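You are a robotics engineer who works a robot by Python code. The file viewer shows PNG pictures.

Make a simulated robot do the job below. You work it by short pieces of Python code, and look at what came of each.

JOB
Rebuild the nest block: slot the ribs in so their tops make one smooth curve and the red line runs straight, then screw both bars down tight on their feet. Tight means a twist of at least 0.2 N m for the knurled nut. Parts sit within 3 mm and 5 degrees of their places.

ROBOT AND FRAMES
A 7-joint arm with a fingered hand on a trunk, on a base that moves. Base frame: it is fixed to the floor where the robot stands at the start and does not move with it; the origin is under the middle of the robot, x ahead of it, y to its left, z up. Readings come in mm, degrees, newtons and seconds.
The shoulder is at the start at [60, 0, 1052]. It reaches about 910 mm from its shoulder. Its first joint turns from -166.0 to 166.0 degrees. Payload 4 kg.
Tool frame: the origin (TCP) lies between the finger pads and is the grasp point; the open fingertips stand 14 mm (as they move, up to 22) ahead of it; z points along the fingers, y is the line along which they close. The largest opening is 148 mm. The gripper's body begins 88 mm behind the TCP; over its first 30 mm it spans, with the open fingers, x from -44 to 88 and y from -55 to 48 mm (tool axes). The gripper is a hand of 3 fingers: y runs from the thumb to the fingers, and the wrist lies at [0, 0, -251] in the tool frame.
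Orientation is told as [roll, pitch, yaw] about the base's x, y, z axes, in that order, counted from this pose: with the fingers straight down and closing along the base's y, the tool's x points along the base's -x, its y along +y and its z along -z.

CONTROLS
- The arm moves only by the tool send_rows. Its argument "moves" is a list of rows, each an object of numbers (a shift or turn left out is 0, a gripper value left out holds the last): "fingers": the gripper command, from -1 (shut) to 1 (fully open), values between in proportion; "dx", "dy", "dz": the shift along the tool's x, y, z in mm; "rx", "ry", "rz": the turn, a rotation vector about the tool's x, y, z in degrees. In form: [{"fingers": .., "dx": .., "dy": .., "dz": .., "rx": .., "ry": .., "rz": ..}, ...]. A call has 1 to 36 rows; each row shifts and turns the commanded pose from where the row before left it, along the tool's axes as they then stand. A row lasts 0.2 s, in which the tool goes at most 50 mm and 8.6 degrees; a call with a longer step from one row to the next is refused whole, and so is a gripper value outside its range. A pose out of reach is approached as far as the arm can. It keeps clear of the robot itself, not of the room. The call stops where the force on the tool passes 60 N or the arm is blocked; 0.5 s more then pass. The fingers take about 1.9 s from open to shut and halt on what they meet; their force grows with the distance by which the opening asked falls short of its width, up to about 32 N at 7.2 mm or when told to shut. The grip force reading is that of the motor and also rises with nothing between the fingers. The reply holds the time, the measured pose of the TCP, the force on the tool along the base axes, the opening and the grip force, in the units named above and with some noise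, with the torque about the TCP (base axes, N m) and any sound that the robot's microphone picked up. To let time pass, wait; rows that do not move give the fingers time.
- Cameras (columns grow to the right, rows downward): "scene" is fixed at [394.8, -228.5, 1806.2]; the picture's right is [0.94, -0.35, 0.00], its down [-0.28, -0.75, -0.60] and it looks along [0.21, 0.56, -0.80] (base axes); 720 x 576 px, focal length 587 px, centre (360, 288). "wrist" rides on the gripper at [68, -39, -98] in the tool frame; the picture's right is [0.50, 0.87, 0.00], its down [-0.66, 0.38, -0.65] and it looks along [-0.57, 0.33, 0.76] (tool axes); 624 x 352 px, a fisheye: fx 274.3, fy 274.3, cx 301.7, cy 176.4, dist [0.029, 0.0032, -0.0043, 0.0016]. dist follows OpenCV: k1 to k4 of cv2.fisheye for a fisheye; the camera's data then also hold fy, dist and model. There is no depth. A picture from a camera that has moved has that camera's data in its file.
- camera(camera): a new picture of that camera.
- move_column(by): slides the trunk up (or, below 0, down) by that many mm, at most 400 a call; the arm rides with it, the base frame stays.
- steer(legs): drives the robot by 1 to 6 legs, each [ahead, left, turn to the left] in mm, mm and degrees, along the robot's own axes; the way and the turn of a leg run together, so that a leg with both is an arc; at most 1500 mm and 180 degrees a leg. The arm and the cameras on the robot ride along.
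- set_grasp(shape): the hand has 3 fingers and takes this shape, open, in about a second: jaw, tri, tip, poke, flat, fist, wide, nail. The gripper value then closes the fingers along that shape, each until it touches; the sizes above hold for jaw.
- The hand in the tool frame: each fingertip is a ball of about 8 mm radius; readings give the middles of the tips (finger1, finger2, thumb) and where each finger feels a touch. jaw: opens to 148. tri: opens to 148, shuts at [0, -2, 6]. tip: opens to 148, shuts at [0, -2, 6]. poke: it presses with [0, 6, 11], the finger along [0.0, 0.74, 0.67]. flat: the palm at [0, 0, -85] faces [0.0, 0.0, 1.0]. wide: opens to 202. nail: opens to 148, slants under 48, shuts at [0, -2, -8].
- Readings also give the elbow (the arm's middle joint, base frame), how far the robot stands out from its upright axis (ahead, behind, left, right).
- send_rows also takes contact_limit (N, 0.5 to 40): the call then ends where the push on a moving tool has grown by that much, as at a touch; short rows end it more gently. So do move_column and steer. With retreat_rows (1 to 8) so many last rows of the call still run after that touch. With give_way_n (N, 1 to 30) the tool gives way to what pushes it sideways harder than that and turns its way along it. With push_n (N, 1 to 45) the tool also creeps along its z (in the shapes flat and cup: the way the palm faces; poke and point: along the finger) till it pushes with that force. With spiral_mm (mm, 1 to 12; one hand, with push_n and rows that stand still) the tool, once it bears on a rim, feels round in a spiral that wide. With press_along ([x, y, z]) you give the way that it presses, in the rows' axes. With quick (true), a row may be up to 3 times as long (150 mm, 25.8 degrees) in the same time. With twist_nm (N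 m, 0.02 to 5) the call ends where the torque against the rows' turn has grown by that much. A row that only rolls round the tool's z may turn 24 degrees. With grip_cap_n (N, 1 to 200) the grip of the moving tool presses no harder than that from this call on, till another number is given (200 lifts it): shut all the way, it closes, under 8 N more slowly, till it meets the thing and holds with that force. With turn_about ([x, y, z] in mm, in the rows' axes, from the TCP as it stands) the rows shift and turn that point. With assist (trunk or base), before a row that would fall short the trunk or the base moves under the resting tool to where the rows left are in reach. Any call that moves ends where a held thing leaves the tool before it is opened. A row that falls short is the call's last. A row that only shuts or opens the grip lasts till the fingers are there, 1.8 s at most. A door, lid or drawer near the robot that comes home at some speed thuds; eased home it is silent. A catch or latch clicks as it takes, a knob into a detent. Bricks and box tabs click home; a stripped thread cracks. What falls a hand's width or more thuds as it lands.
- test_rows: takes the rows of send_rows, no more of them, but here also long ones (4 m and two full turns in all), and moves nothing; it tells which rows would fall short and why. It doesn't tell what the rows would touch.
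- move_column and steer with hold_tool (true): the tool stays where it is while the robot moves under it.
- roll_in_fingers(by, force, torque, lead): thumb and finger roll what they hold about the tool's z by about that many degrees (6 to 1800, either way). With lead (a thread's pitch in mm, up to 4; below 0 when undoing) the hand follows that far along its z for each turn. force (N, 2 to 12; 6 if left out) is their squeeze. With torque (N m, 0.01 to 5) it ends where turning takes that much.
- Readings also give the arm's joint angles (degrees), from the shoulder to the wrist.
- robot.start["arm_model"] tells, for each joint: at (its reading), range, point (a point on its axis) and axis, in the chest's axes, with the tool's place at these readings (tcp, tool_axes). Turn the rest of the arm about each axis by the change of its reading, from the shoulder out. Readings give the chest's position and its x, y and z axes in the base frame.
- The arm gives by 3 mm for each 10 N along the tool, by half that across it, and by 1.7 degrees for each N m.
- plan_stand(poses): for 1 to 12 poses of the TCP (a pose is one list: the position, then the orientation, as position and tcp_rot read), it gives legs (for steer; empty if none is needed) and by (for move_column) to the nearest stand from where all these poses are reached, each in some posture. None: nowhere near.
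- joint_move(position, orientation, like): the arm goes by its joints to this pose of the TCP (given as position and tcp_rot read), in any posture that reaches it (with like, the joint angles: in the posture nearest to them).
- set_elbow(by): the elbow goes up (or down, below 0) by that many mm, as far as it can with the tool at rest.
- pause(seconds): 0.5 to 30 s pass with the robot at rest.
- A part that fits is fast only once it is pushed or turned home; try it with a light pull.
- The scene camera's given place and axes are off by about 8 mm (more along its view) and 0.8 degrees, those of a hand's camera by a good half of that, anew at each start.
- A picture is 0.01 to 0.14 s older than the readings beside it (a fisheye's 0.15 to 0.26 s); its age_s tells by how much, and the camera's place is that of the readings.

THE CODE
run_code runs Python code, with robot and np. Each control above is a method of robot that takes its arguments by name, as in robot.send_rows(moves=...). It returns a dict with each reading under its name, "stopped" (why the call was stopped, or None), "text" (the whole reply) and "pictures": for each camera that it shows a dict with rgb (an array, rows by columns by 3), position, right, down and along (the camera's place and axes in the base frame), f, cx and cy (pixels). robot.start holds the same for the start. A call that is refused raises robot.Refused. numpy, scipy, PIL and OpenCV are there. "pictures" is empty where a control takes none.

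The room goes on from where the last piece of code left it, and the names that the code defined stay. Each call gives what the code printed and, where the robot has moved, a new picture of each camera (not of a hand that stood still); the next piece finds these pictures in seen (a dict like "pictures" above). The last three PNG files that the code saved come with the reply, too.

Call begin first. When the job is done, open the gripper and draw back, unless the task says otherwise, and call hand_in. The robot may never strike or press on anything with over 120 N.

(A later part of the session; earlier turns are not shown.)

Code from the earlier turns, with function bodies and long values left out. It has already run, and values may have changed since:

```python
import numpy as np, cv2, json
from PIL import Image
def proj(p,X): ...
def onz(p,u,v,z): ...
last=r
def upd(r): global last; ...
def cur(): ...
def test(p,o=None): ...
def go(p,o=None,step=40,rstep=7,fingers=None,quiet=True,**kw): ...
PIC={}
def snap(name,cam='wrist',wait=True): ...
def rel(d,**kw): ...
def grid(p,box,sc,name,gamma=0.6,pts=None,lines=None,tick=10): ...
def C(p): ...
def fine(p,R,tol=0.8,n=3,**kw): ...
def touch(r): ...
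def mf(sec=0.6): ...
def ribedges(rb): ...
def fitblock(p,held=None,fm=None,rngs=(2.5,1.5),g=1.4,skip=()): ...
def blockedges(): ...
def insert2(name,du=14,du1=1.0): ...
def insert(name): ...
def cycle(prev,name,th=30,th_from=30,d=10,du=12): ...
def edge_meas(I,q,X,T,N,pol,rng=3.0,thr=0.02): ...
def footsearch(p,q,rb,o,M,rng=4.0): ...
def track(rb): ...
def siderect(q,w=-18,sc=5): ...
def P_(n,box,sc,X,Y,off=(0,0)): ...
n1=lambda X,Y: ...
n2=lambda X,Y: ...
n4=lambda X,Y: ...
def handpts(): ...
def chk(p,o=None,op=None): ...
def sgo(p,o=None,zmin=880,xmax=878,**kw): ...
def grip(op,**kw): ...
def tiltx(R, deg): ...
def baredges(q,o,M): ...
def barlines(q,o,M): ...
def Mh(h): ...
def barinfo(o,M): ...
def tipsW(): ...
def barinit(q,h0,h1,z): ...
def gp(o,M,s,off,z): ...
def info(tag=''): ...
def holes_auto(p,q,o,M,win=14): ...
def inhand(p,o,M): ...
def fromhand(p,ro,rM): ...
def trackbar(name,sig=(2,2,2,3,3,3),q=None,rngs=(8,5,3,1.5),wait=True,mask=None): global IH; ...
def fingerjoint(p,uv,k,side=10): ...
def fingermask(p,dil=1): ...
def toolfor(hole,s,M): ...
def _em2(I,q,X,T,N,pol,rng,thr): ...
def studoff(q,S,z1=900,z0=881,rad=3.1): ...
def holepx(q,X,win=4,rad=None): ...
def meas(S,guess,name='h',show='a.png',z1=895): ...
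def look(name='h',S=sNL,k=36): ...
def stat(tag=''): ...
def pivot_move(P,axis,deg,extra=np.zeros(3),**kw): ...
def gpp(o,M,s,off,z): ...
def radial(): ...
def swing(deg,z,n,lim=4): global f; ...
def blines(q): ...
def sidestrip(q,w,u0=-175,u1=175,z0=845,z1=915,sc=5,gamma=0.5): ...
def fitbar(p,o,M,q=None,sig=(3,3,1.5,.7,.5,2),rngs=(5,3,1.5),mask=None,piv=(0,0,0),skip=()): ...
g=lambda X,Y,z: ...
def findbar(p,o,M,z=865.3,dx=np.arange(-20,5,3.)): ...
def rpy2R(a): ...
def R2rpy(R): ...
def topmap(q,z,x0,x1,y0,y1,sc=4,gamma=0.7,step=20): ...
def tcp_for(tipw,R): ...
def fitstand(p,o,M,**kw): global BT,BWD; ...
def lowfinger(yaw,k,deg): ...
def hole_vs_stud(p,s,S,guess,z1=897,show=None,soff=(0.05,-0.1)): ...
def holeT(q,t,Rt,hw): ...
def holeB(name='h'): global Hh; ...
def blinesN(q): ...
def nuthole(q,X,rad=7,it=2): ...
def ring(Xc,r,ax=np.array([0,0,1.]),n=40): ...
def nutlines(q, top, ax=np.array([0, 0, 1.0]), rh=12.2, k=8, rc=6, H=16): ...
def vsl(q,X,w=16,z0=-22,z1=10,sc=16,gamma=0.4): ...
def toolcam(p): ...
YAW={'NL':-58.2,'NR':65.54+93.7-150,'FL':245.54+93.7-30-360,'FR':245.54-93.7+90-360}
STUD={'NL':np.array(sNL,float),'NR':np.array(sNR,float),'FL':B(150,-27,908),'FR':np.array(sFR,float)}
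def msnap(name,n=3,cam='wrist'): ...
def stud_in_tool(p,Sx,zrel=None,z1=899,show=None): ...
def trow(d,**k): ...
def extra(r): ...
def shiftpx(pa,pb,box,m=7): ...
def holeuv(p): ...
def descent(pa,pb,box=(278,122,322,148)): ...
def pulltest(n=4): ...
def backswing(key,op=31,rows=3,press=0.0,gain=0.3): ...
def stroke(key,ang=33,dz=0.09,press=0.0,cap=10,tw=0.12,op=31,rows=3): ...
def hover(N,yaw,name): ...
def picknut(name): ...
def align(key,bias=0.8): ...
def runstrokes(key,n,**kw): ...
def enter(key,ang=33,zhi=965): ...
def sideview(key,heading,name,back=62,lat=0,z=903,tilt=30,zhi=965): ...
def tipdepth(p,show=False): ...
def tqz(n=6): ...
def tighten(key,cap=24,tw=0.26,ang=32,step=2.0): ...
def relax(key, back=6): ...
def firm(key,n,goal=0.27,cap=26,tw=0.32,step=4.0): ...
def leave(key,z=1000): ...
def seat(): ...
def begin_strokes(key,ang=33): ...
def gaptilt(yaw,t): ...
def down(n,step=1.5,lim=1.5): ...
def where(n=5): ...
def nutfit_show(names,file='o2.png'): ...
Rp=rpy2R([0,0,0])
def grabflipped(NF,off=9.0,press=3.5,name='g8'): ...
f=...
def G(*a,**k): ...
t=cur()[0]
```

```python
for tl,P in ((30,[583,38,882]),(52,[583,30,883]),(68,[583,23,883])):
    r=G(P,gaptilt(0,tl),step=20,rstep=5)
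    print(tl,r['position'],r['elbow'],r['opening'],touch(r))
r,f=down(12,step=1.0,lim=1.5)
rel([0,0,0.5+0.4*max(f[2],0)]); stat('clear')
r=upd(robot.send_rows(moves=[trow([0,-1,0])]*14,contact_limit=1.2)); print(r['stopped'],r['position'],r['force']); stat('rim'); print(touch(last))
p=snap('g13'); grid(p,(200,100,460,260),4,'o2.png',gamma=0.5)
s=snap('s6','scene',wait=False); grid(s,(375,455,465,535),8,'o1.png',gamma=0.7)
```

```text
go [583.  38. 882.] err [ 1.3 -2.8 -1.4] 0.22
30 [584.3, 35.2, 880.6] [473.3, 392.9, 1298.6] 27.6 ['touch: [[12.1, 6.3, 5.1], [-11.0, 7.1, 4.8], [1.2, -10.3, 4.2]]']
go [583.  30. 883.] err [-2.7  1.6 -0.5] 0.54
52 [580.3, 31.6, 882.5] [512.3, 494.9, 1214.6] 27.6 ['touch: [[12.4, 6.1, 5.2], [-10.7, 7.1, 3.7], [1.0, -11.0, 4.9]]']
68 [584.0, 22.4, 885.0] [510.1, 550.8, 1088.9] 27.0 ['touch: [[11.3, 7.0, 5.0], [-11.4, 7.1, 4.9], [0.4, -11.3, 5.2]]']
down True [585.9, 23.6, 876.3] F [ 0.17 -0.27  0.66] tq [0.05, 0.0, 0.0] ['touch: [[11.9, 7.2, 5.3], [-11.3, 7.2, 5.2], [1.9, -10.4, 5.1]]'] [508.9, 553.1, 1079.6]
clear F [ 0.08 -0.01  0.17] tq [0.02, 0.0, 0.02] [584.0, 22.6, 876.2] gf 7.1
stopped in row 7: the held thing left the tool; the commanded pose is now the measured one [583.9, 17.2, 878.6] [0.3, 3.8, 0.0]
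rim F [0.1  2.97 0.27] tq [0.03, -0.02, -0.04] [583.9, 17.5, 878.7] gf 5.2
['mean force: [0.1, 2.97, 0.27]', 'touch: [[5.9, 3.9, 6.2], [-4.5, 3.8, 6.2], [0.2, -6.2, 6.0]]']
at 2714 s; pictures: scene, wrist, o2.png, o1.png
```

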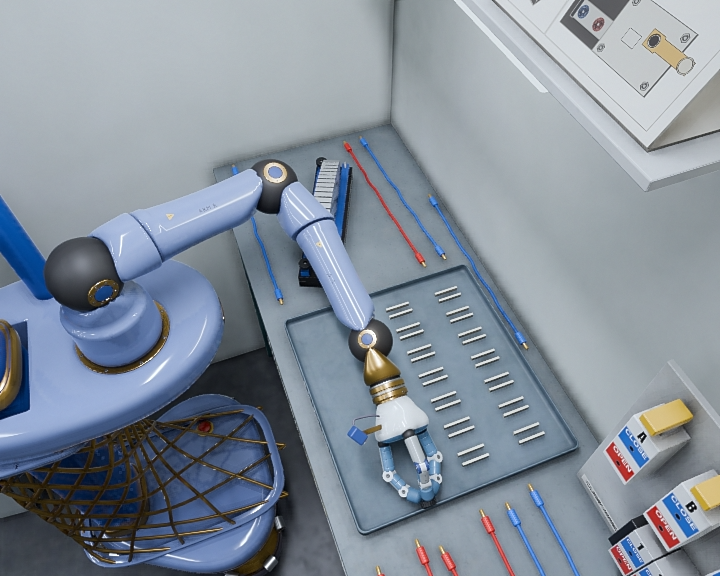

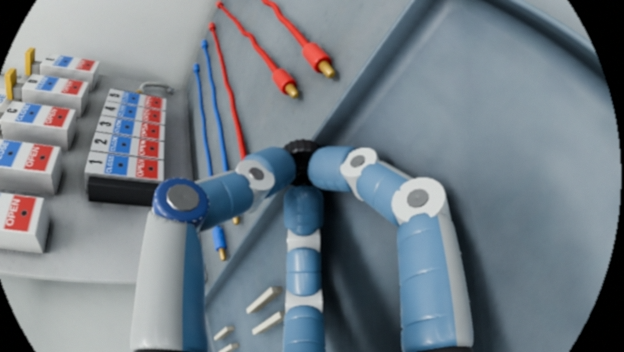

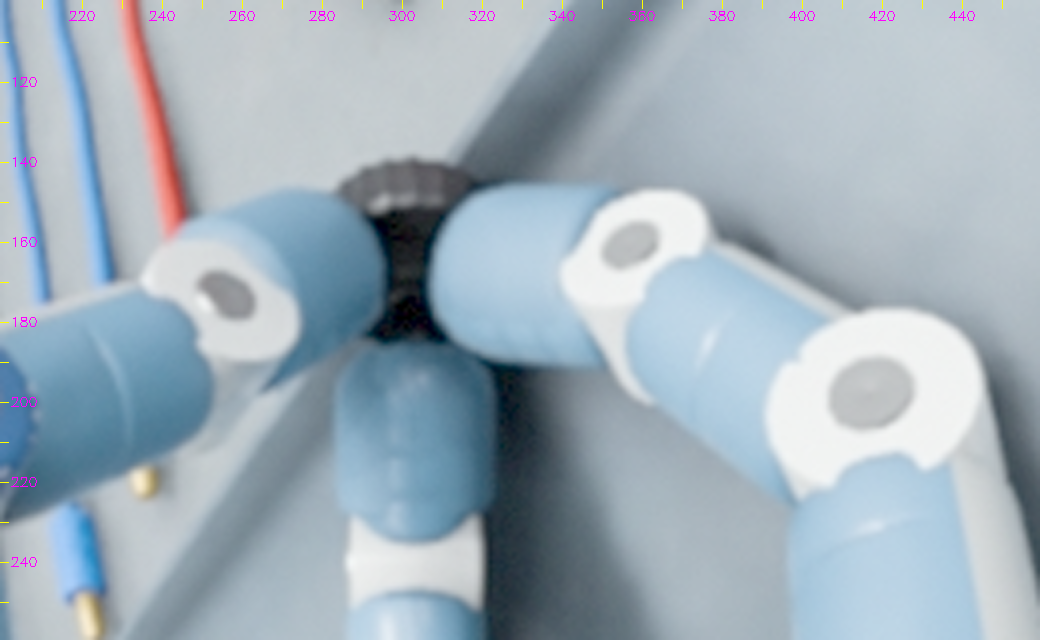

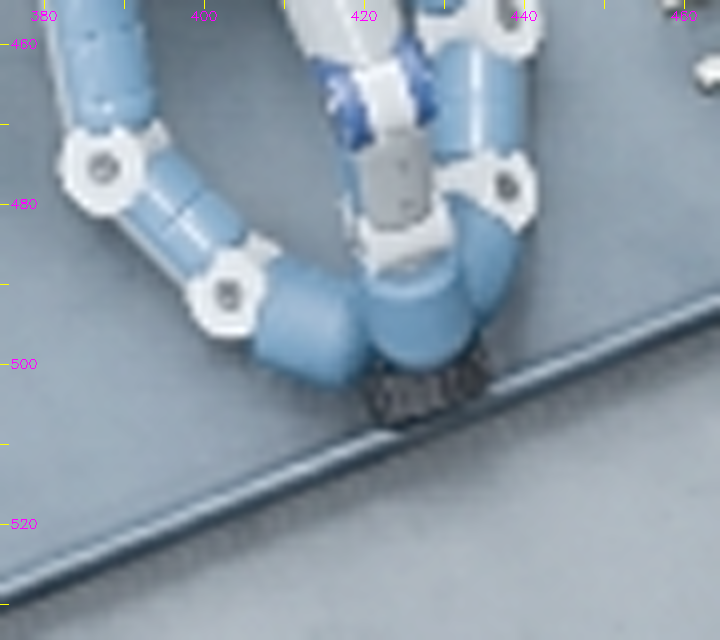

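```python
r=rel([0,3.0,0]); stat('back'); print(touch(last),last['opening'],last['fingertips'])
r,f=down(9,step=1.0,lim=1.5)
where(2)
p=snap('g14'); grid(p,(240,110,380,230),6,'o2.png',gamma=0.5)
s=snap('s7','scene',wait=False); grid(s,(375,455,465,535),8,'o1.png',gamma=0.7)
```

```text
back F [0.24 1.26 0.07] tq [-0.01, 0.02, 0.01] [583.1, 19.6, 876.8] gf 4.7
['mean force: [0.24, 1.26, 0.07]', 'touch: [[6.0, 2.4, 7.9], [-4.3, 4.0, 8.2], [0.4, -6.2, 7.4]]'] 16.6 [[9.8, 5.0, 3.1], [-9.7, 6.3, 3.6], [-0.5, -12.2, 4.7]]
down True [584.3, 19.6, 875.6] F [-0.04  2.66  1.16] tq [-0.04, 0.01, 0.04] ['touch: [[6.0, 3.5, 9.0], [-5.0, 2.3, 9.2], [-0.8, -9.9, 10.6]]'] [513.2, 548.5, 1082.4]
F [-0.05  2.97  0.97] T [0.   0.02 0.01] contact along hand -5.4 across -20.0 [584.3, 19.5, 875.6] [[9.6, 5.1, 3.7], [-8.6, 5.6, 4.0], [0.6, -12.2, 5.3]] ['touch: [[6.1, 3.0, 9.3], [-5.1, 3.0, 8.3], [-0.8, -10.2, 10.7]]']
at 2719 s; pictures: scene, wrist, o2.png, o1.png
```

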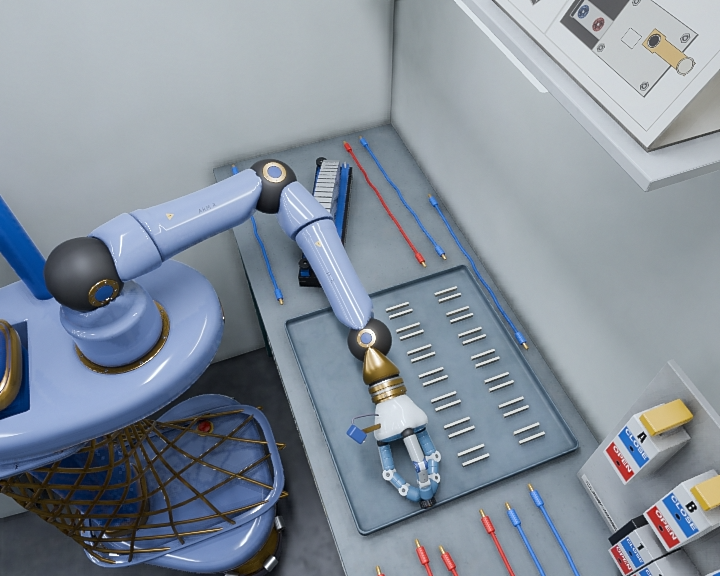

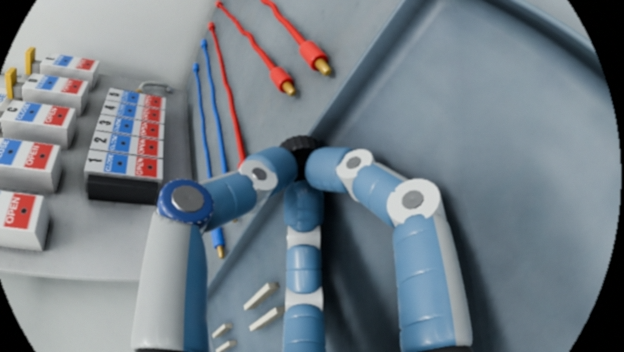

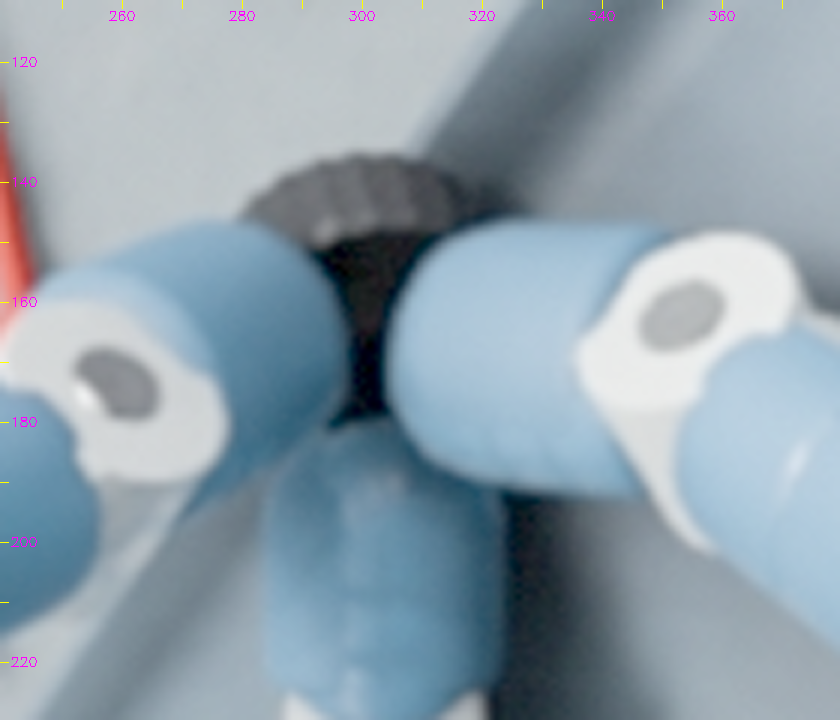

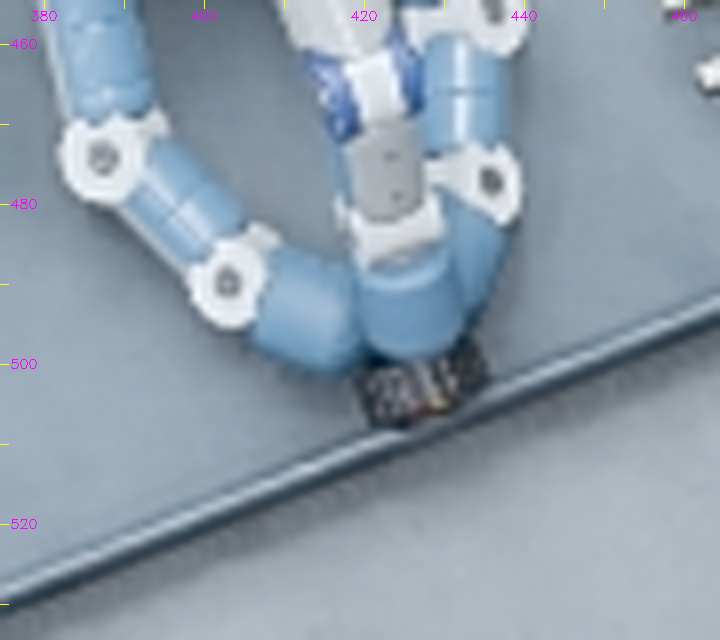

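```python
r=upd(robot.send_rows(moves=[dict(fingers=22/74-1)])); info('open')
snap('g15')
r=upd(robot.send_rows(moves=[trow([0,2,1.0])]*3,contact_limit=2)); print(r['stopped'],touch(r))
r=upd(robot.send_rows(moves=[trow([0,1,2],fingers=40/74-1)]*3+[trow([0,0,3])]*3)); print(r['stopped'],touch(r))
snap('g16')
Image.fromarray(np.hstack([grid(PIC[n],(250,100,390,230),6,None,gamma=0.5) for n in('g15','g16')])).save('o2.png')
s=snap('s8','scene',wait=False); grid(s,(375,455,465,535),8,'o1.png',gamma=0.7)
```

```text
open op 22.1 gf 0.0 [[15.7, 8.5, 5.3], [-16.2, 8.5, 6.4], [0.8, -18.8, 5.6]] ['mean force: [0.15, 0.03, 0.12]', 'touch: [-, [-29.9, 25.8, -5.1], -]'] tq [-0.01, -0.01, 0.04] [582.6, 18.8, 876.0]
None []
None []
at 2725 s; pictures: scene, wrist, o2.png, o1.png
```

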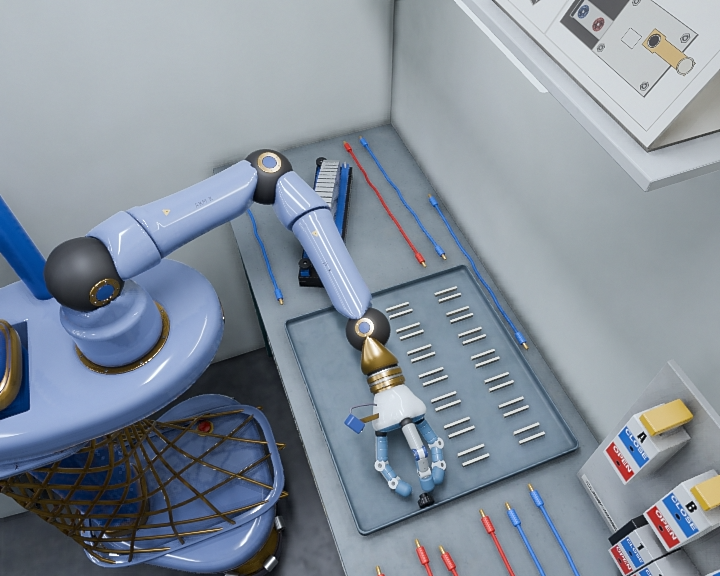

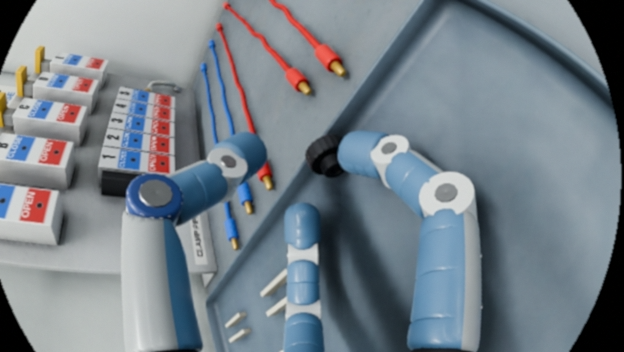

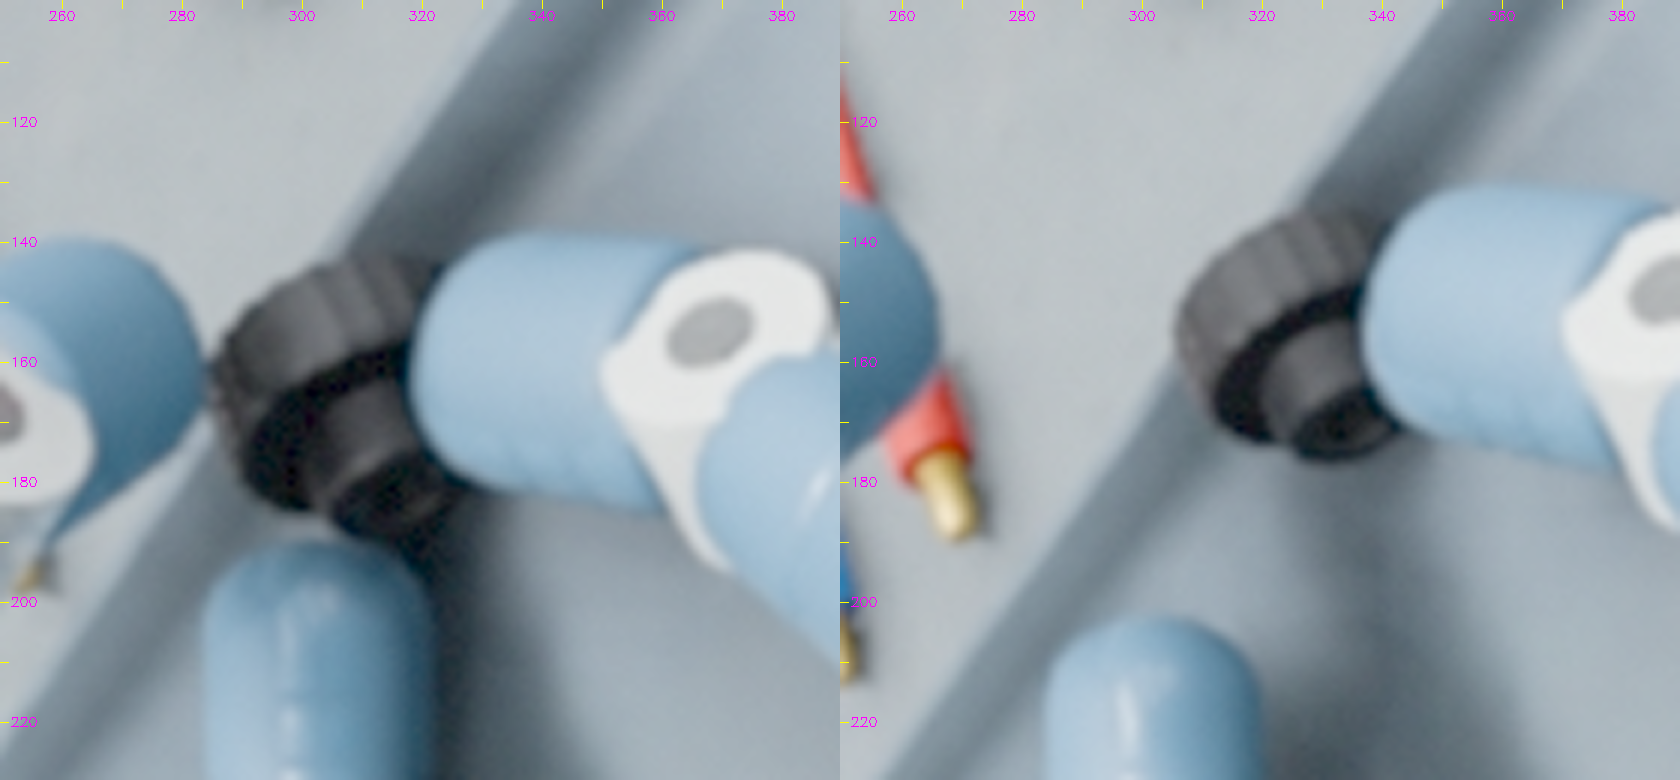

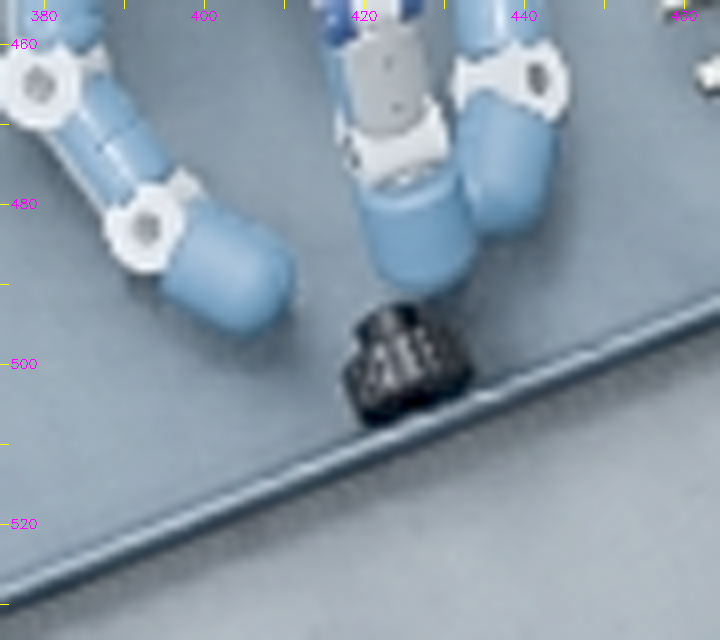

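```python
t,Rc=cur(); G([t[0],t[1]+5,920],Rc,step=8)
for tl in (45,20,0):
    r=go([583,35,925],gaptilt(0,tl),step=20,rstep=5)
grip(70); sgo([583,10,915],[0,0,-30],zmin=892)
p=snap('h0'); q=C(p); print(q['position'],last['joint angles'])
a=topmap(q,872,555,615,-25,35,sc=12,gamma=0.6,step=10)
sgo([583,5,915],[0,0,-90],zmin=892)
p=snap('h1'); q=C(p); print(q['position'])
b_=topmap(q,872,555,615,-25,35,sc=12,gamma=0.6,step=10)
Image.fromarray(np.hstack([a,b_])).save('o1.png')
def wheel_lines(q,c,ax):  # c: centre of the flat face, ax: toward the collar
    return [proj(q,ring(c,12.2,ax)),proj(q,ring(c+9*ax,12.2,ax)),proj(q,ring(c+15*ax,6.25,ax))]
c0=np.array([581,3.0,866.5]); ax0=np.array([0,1.,0]); ims=[]
for n in('h0','h1'):
    q=C(PIC[n]); u,v=proj(q,c0+5*ax0)[0]; ims.append(grid(q,(int(u)-35,int(v)-35,int(u)+35,int(v)+35),10,None,gamma=0.5,lines=wheel_lines(q,c0,ax0)))
Image.fromarray(np.hstack(ims)).save('o2.png')
```

```text
go [583.  35. 925.] err [ 2.3 -1.1 -0.8] 0.17
[ 495.05   10.73 1012.38] [28.4, 54.5, -34.2, 71.1, 30.7, 63.2, -125.0]
[ 538.14   81.04 1012.67]
at 2736 s; pictures: scene, wrist, o1.png, o2.png
```

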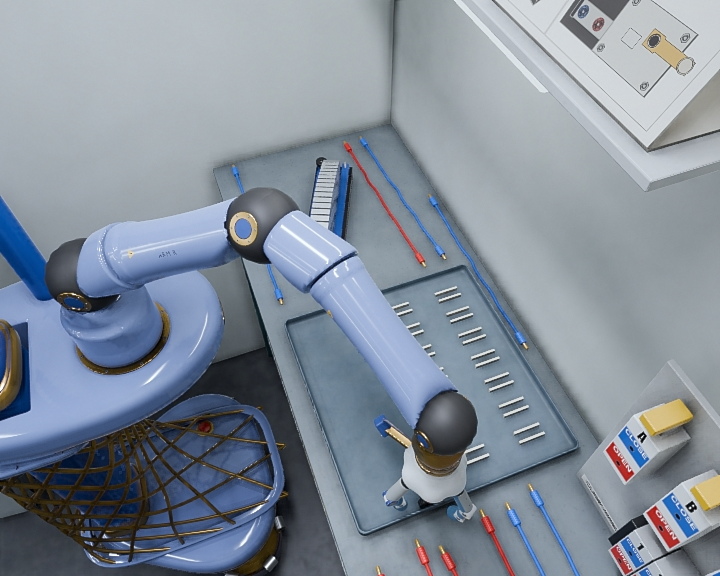

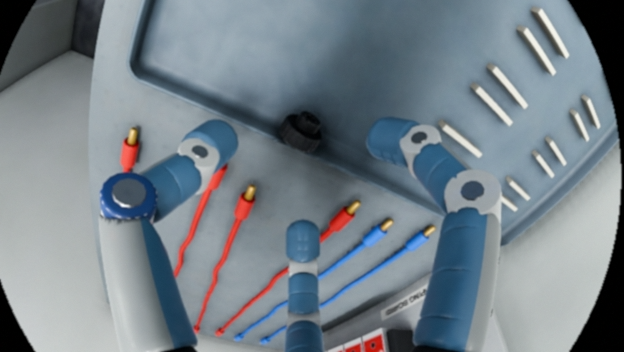

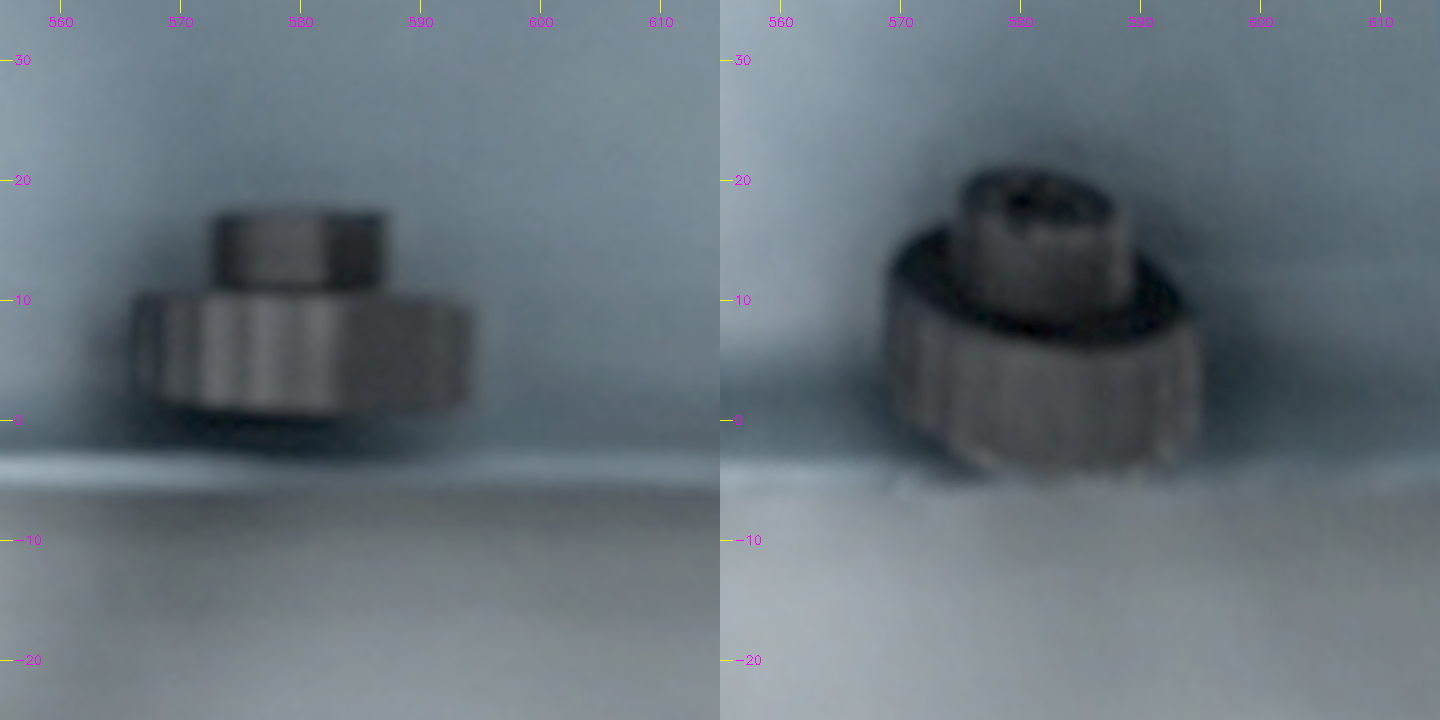

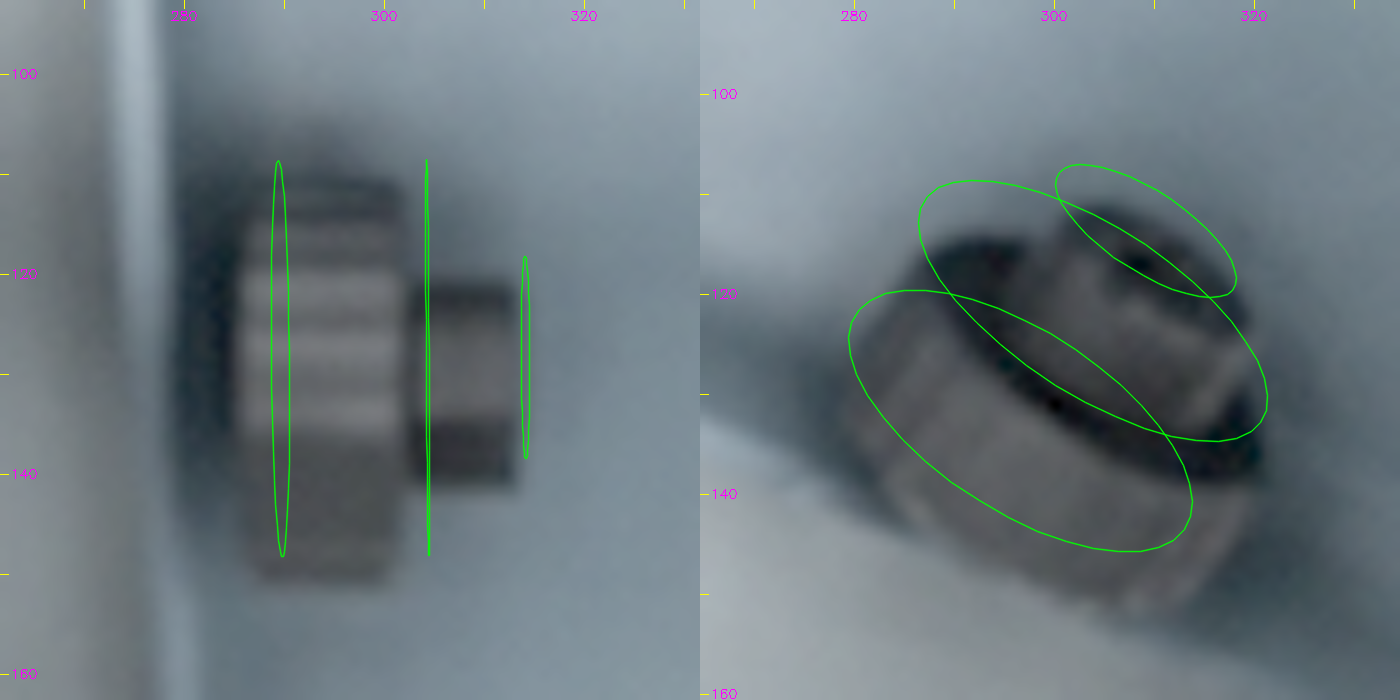

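```python
sgo([583,29,912],[0,0,-45],zmin=890); sgo([583,29,905],Rp,zmin=885); info('pre'); print(tipsW(),last['joint angles'])
th=np.array(last['fingertips'][2]); goal=np.array([583,-13,881.0]); P=goal-Rp@th; print(P)
r=G(P+[0,0,6],Rp,step=5,contact_limit=2); t,Rt,_=fine(P,Rp,contact_limit=2); print(t,last['position'],tipsW()[2])
p=snap('h2'); q=C(p); c0=np.array([583,0.8,866.5])
grid(p,(190,90,330,210),6,'o2.png',gamma=0.5,lines=[proj(q,ring(c0,12.2,ax0)),proj(q,ring(c0+10*ax0,12.2,ax0))])
s=snap('s9','scene',wait=False); grid(s,(375,455,465,535),8,'o1.png',gamma=0.7)
```

```text
go [583.  29. 905.] err [ 2.2  0.5 -2.6] 0.52
pre op 69.9 gf 0.1 [[37.0, 21.6, 5.5], [-37.0, 20.5, 5.5], [0.5, -43.4, 5.7]] ['mean force: [0.46, 0.1, -0.37]'] tq [-0.02, -0.03, 0.0] [585.5, 29.9, 902.4]
[[548.52  51.64 897.33]
 [622.51  50.28 896.55]
 [584.79 -13.49 896.63]] [29.1, 52.1, -28.4, 75.4, 25.6, 59.2, -151.4]
[583.5  30.4 886.7]
go [583.5  30.4 892.7] err [-1.2 -1.2  2.2] 0.37
[583.22  29.14 888.38] [583.7, 29.7, 888.1] [583.33 -13.67 882.17]
at 2744 s; pictures: scene, wrist, o2.png, o1.png
```

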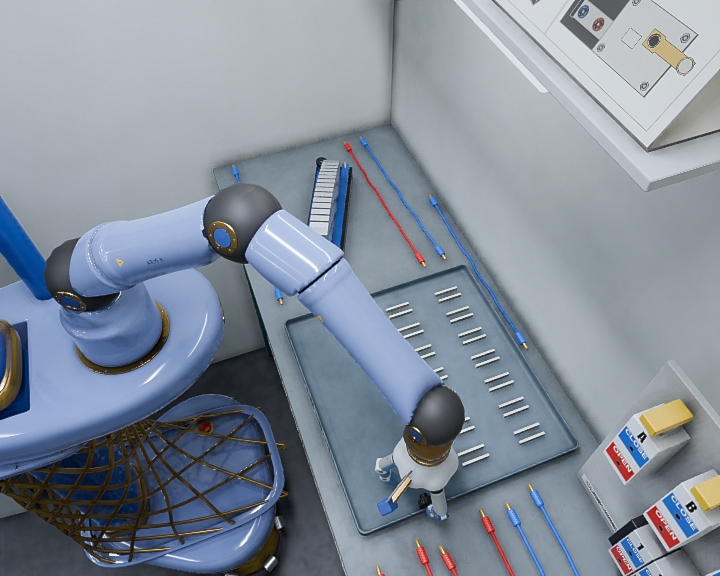

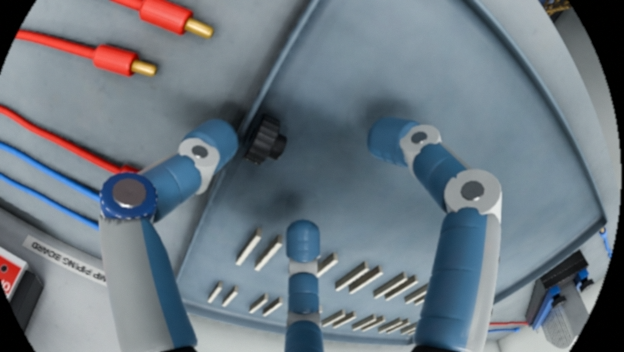

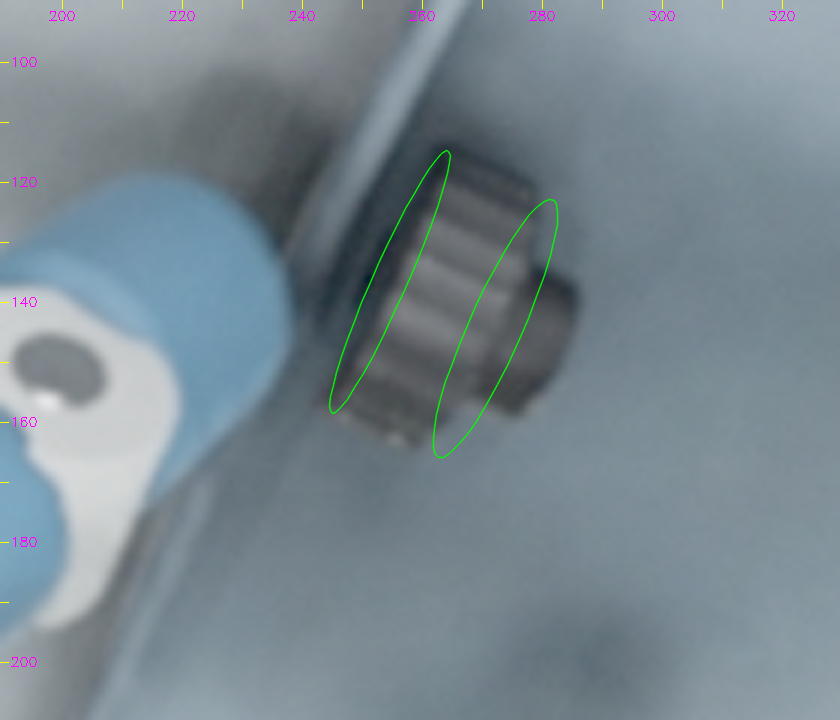

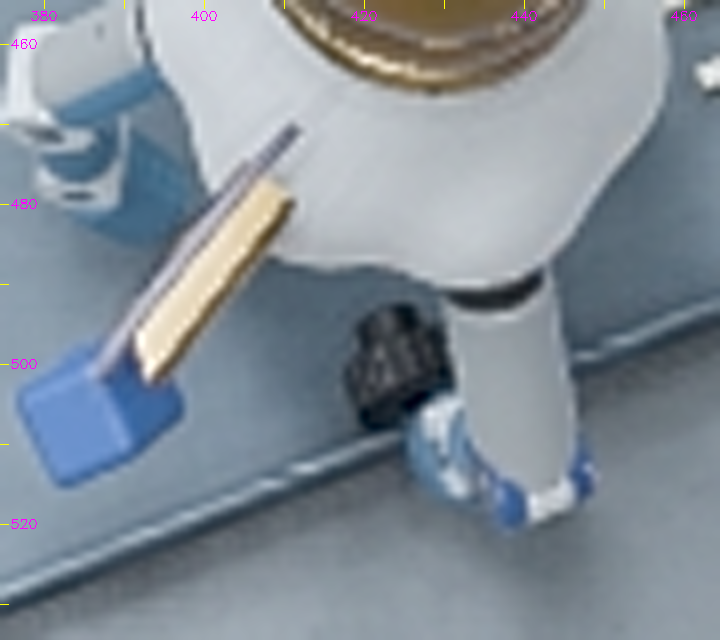

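```python
rows=[trow([-0.2,2.0,-0.5])]*3+[trow([0,2.0,0.45])]*7
r=upd(robot.send_rows(moves=rows,contact_limit=2.5)); print(r['stopped'],r['position'],r['force'],touch(r),extra(r))
p=snap('h3'); grid(p,(190,90,370,230),5,'o2.png',gamma=0.5)
```

```text
None [580.6, 49.4, 889.1] [-0.5, -0.1, -0.1] [] []
at 2747 s; pictures: scene, wrist, o2.png
```

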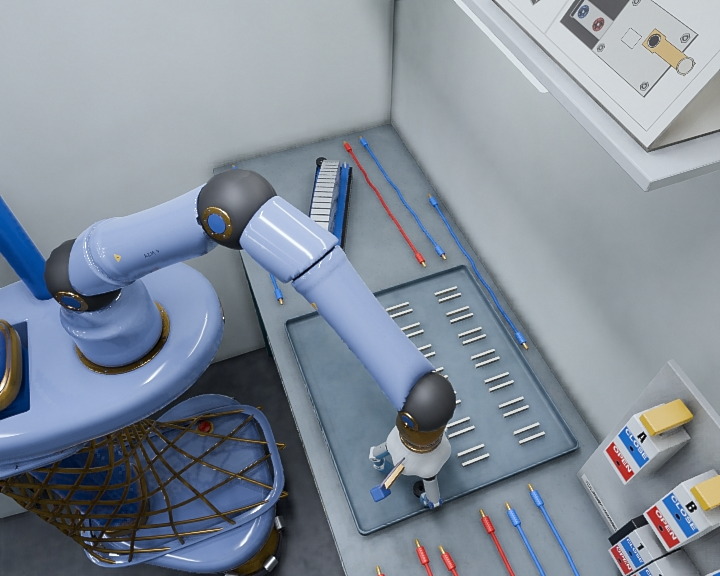

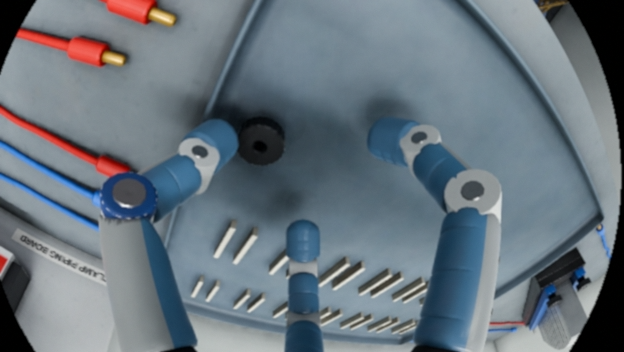

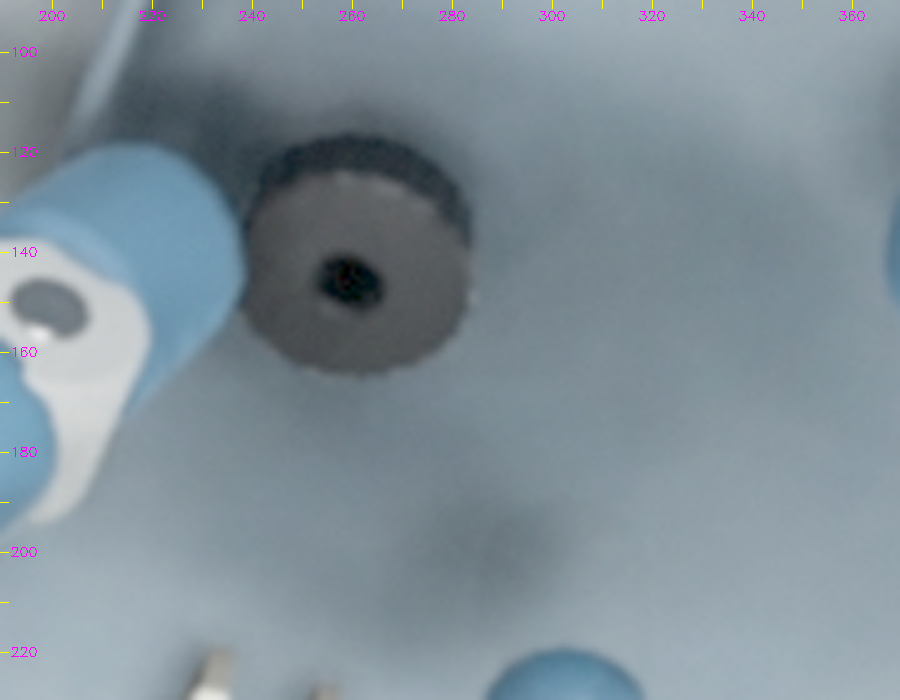

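```python
q=C(PIC['h3']); N4=nuthole(q,onz(q,259.5,146,869.5)); print(N4)
go(cur()[0]+[0,0,30]); 
e=hover(N4[:2],-60,'k5'); print(last['position'])
```

```text
[582.29  25.23 869.5 ]
go [580.5  49.2 919. ] err [ 2.5 -0.8  0.1] 0.0
go [582.29  25.23 930.  ] err [-1.69  2.17 -1.5 ] 0.33
nut off [ 0.33 -1.19] [584.1  25.1 894. ]
[584.1, 25.1, 894.0]
at 2753 s; pictures: scene, wrist, o2.png
```

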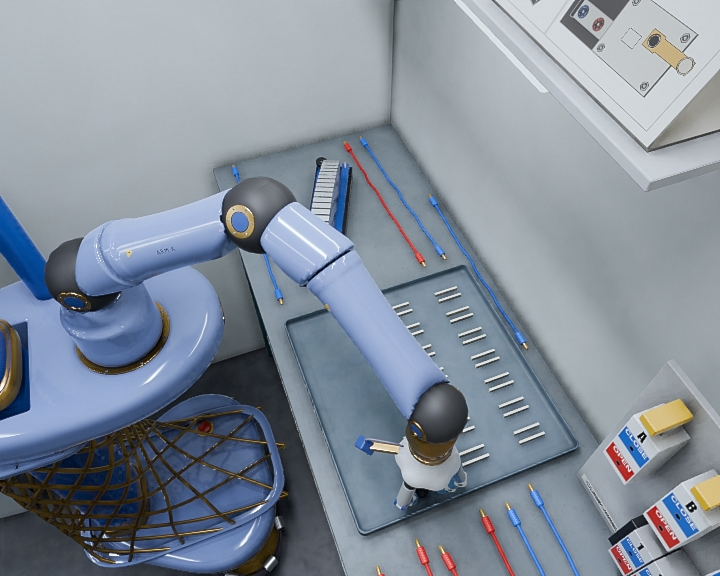

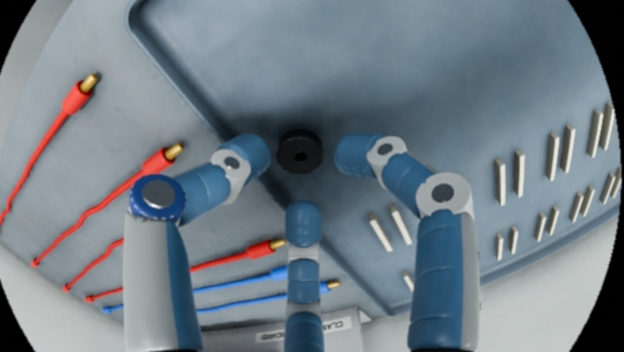

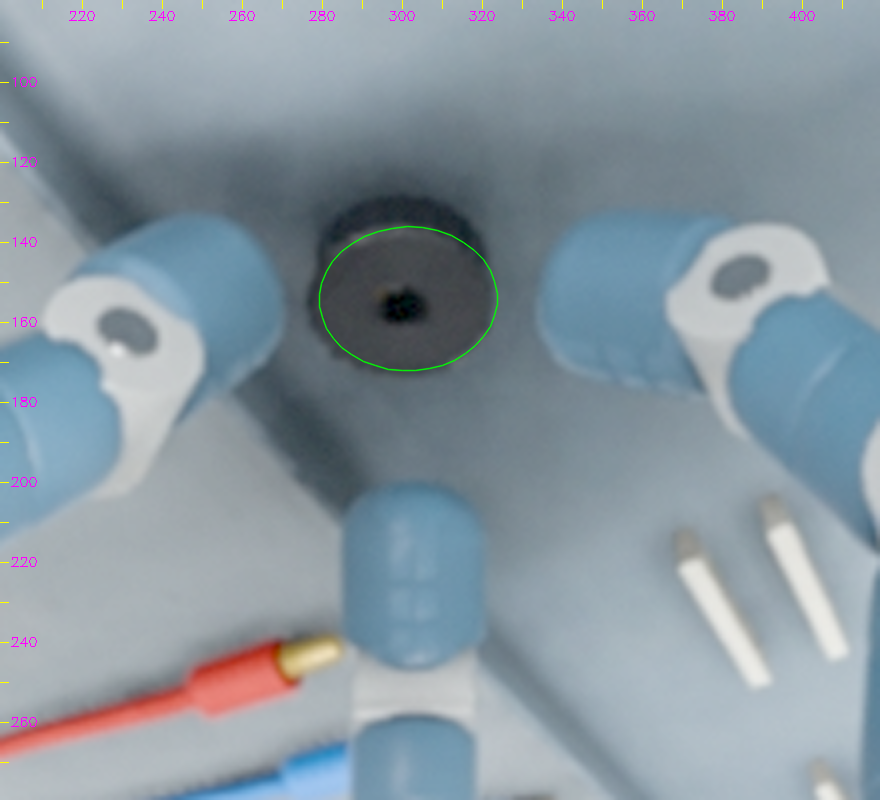

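```python
grip(33); rel([0,0,-2.5])
ok=picknut('k6')
```

```text
True [582.8, 23.5, 868.8] [0.0, 0.0, 0.6] ['touch: [[17.9, 13.9, 15.0], [-17.8, 15.3, 15.6], -]']
held op 21.0 gf 9.8 [[16.4, 9.4, 5.8], [-15.5, 9.3, 5.7], [0.2, -18.8, 6.2]] ['mean force: [-0.23, 0.04, -0.17]', 'touch: [[11.0, 5.9, 5.9], [-10.9, 6.0, 5.9], [0.2, -11.6, 5.8]]'] tq [0.02, 0.02, 0.02] [583.0, 25.8, 870.8]
lift op 22.4 gf 18.2 [[15.6, 9.0, 4.2], [-15.2, 9.0, 5.2], [-0.2, -17.1, 5.4]] ['mean force: [0.08, 0.12, -0.31]', 'touch: [[11.4, 5.9, 4.6], [-11.6, 6.2, 5.1], [0.5, -11.8, 4.8]]'] tq [0.0, -0.03, 0.02] [584.4, 26.9, 921.0]
[array([0.28, 0.54, 0.  ]), array([-0.09,  1.29,  0.  ])]
at 2764 s; pictures: scene, wrist, o1.png
```

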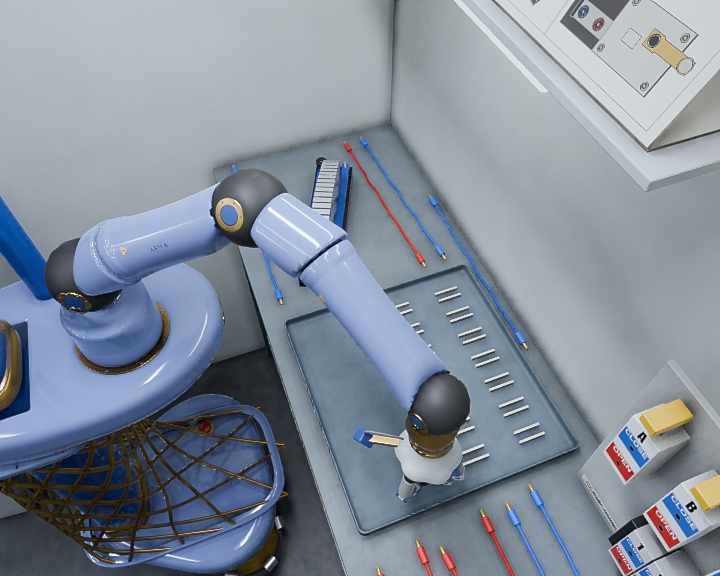

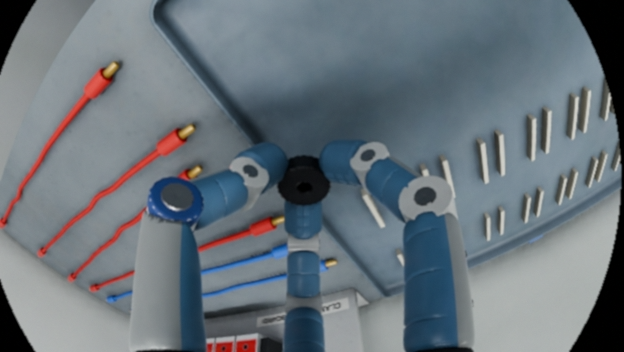

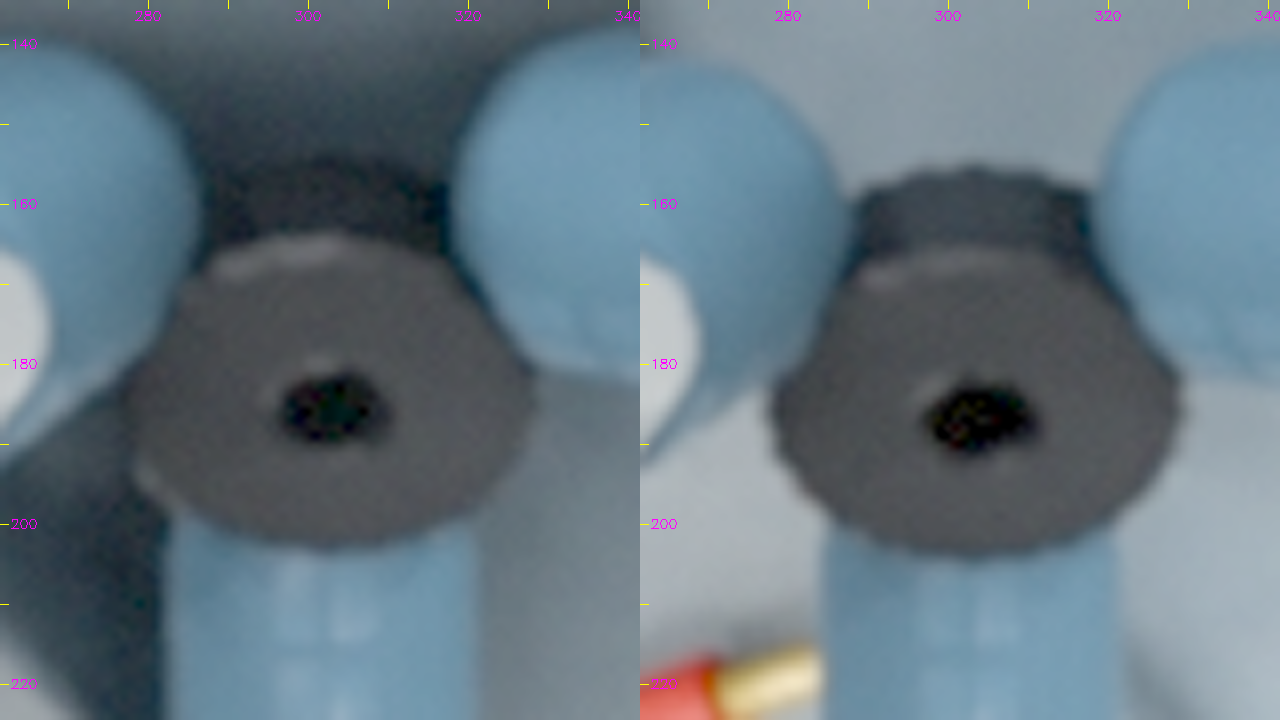

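```python
key='FR'; S_=STUD[key]; Rs=rpy2R([0,0,YAW[key]])
G([620,250,1010],[0,0,-90]); 
print(test([S_[0],S_[1],1005],Rs),chk([S_[0],S_[1],1005],Rs))
G([680,520,1012],Rs); G([S_[0],S_[1],1005],Rs); print(last['joint angles'],last['opening'])
p=snap('m0'); q=C(p)
grid(p,(150,20,450,260),4,'o2.png',gamma=0.6,pts=proj(q,np.array([STUD['FL'],STUD['FR']])))
```

```text
go [ 620.  250. 1010.] err [ 1.2 -2.7  0.3] 0.59
every row is in reach
fingertips at the last pose, as now bent (base frame): [[728.0, 762.0, 1003.0], [713.0, 736.0, 1003.0], [698.0, 761.0, 1003.0]] (np.float64(990.6), np.float64(775.205351901065))
go [ 680.  520. 1012.] err [-4.3 -1.1  0.8] 0.49
go [ 715.21  751.82 1005.  ] err [ 3.99 -0.02  2.2 ] 0.27
[-50.9, 61.3, -54.1, 48.6, 45.4, 86.2, 41.2] 22.4
at 2771 s; pictures: scene, wrist, o2.png
```

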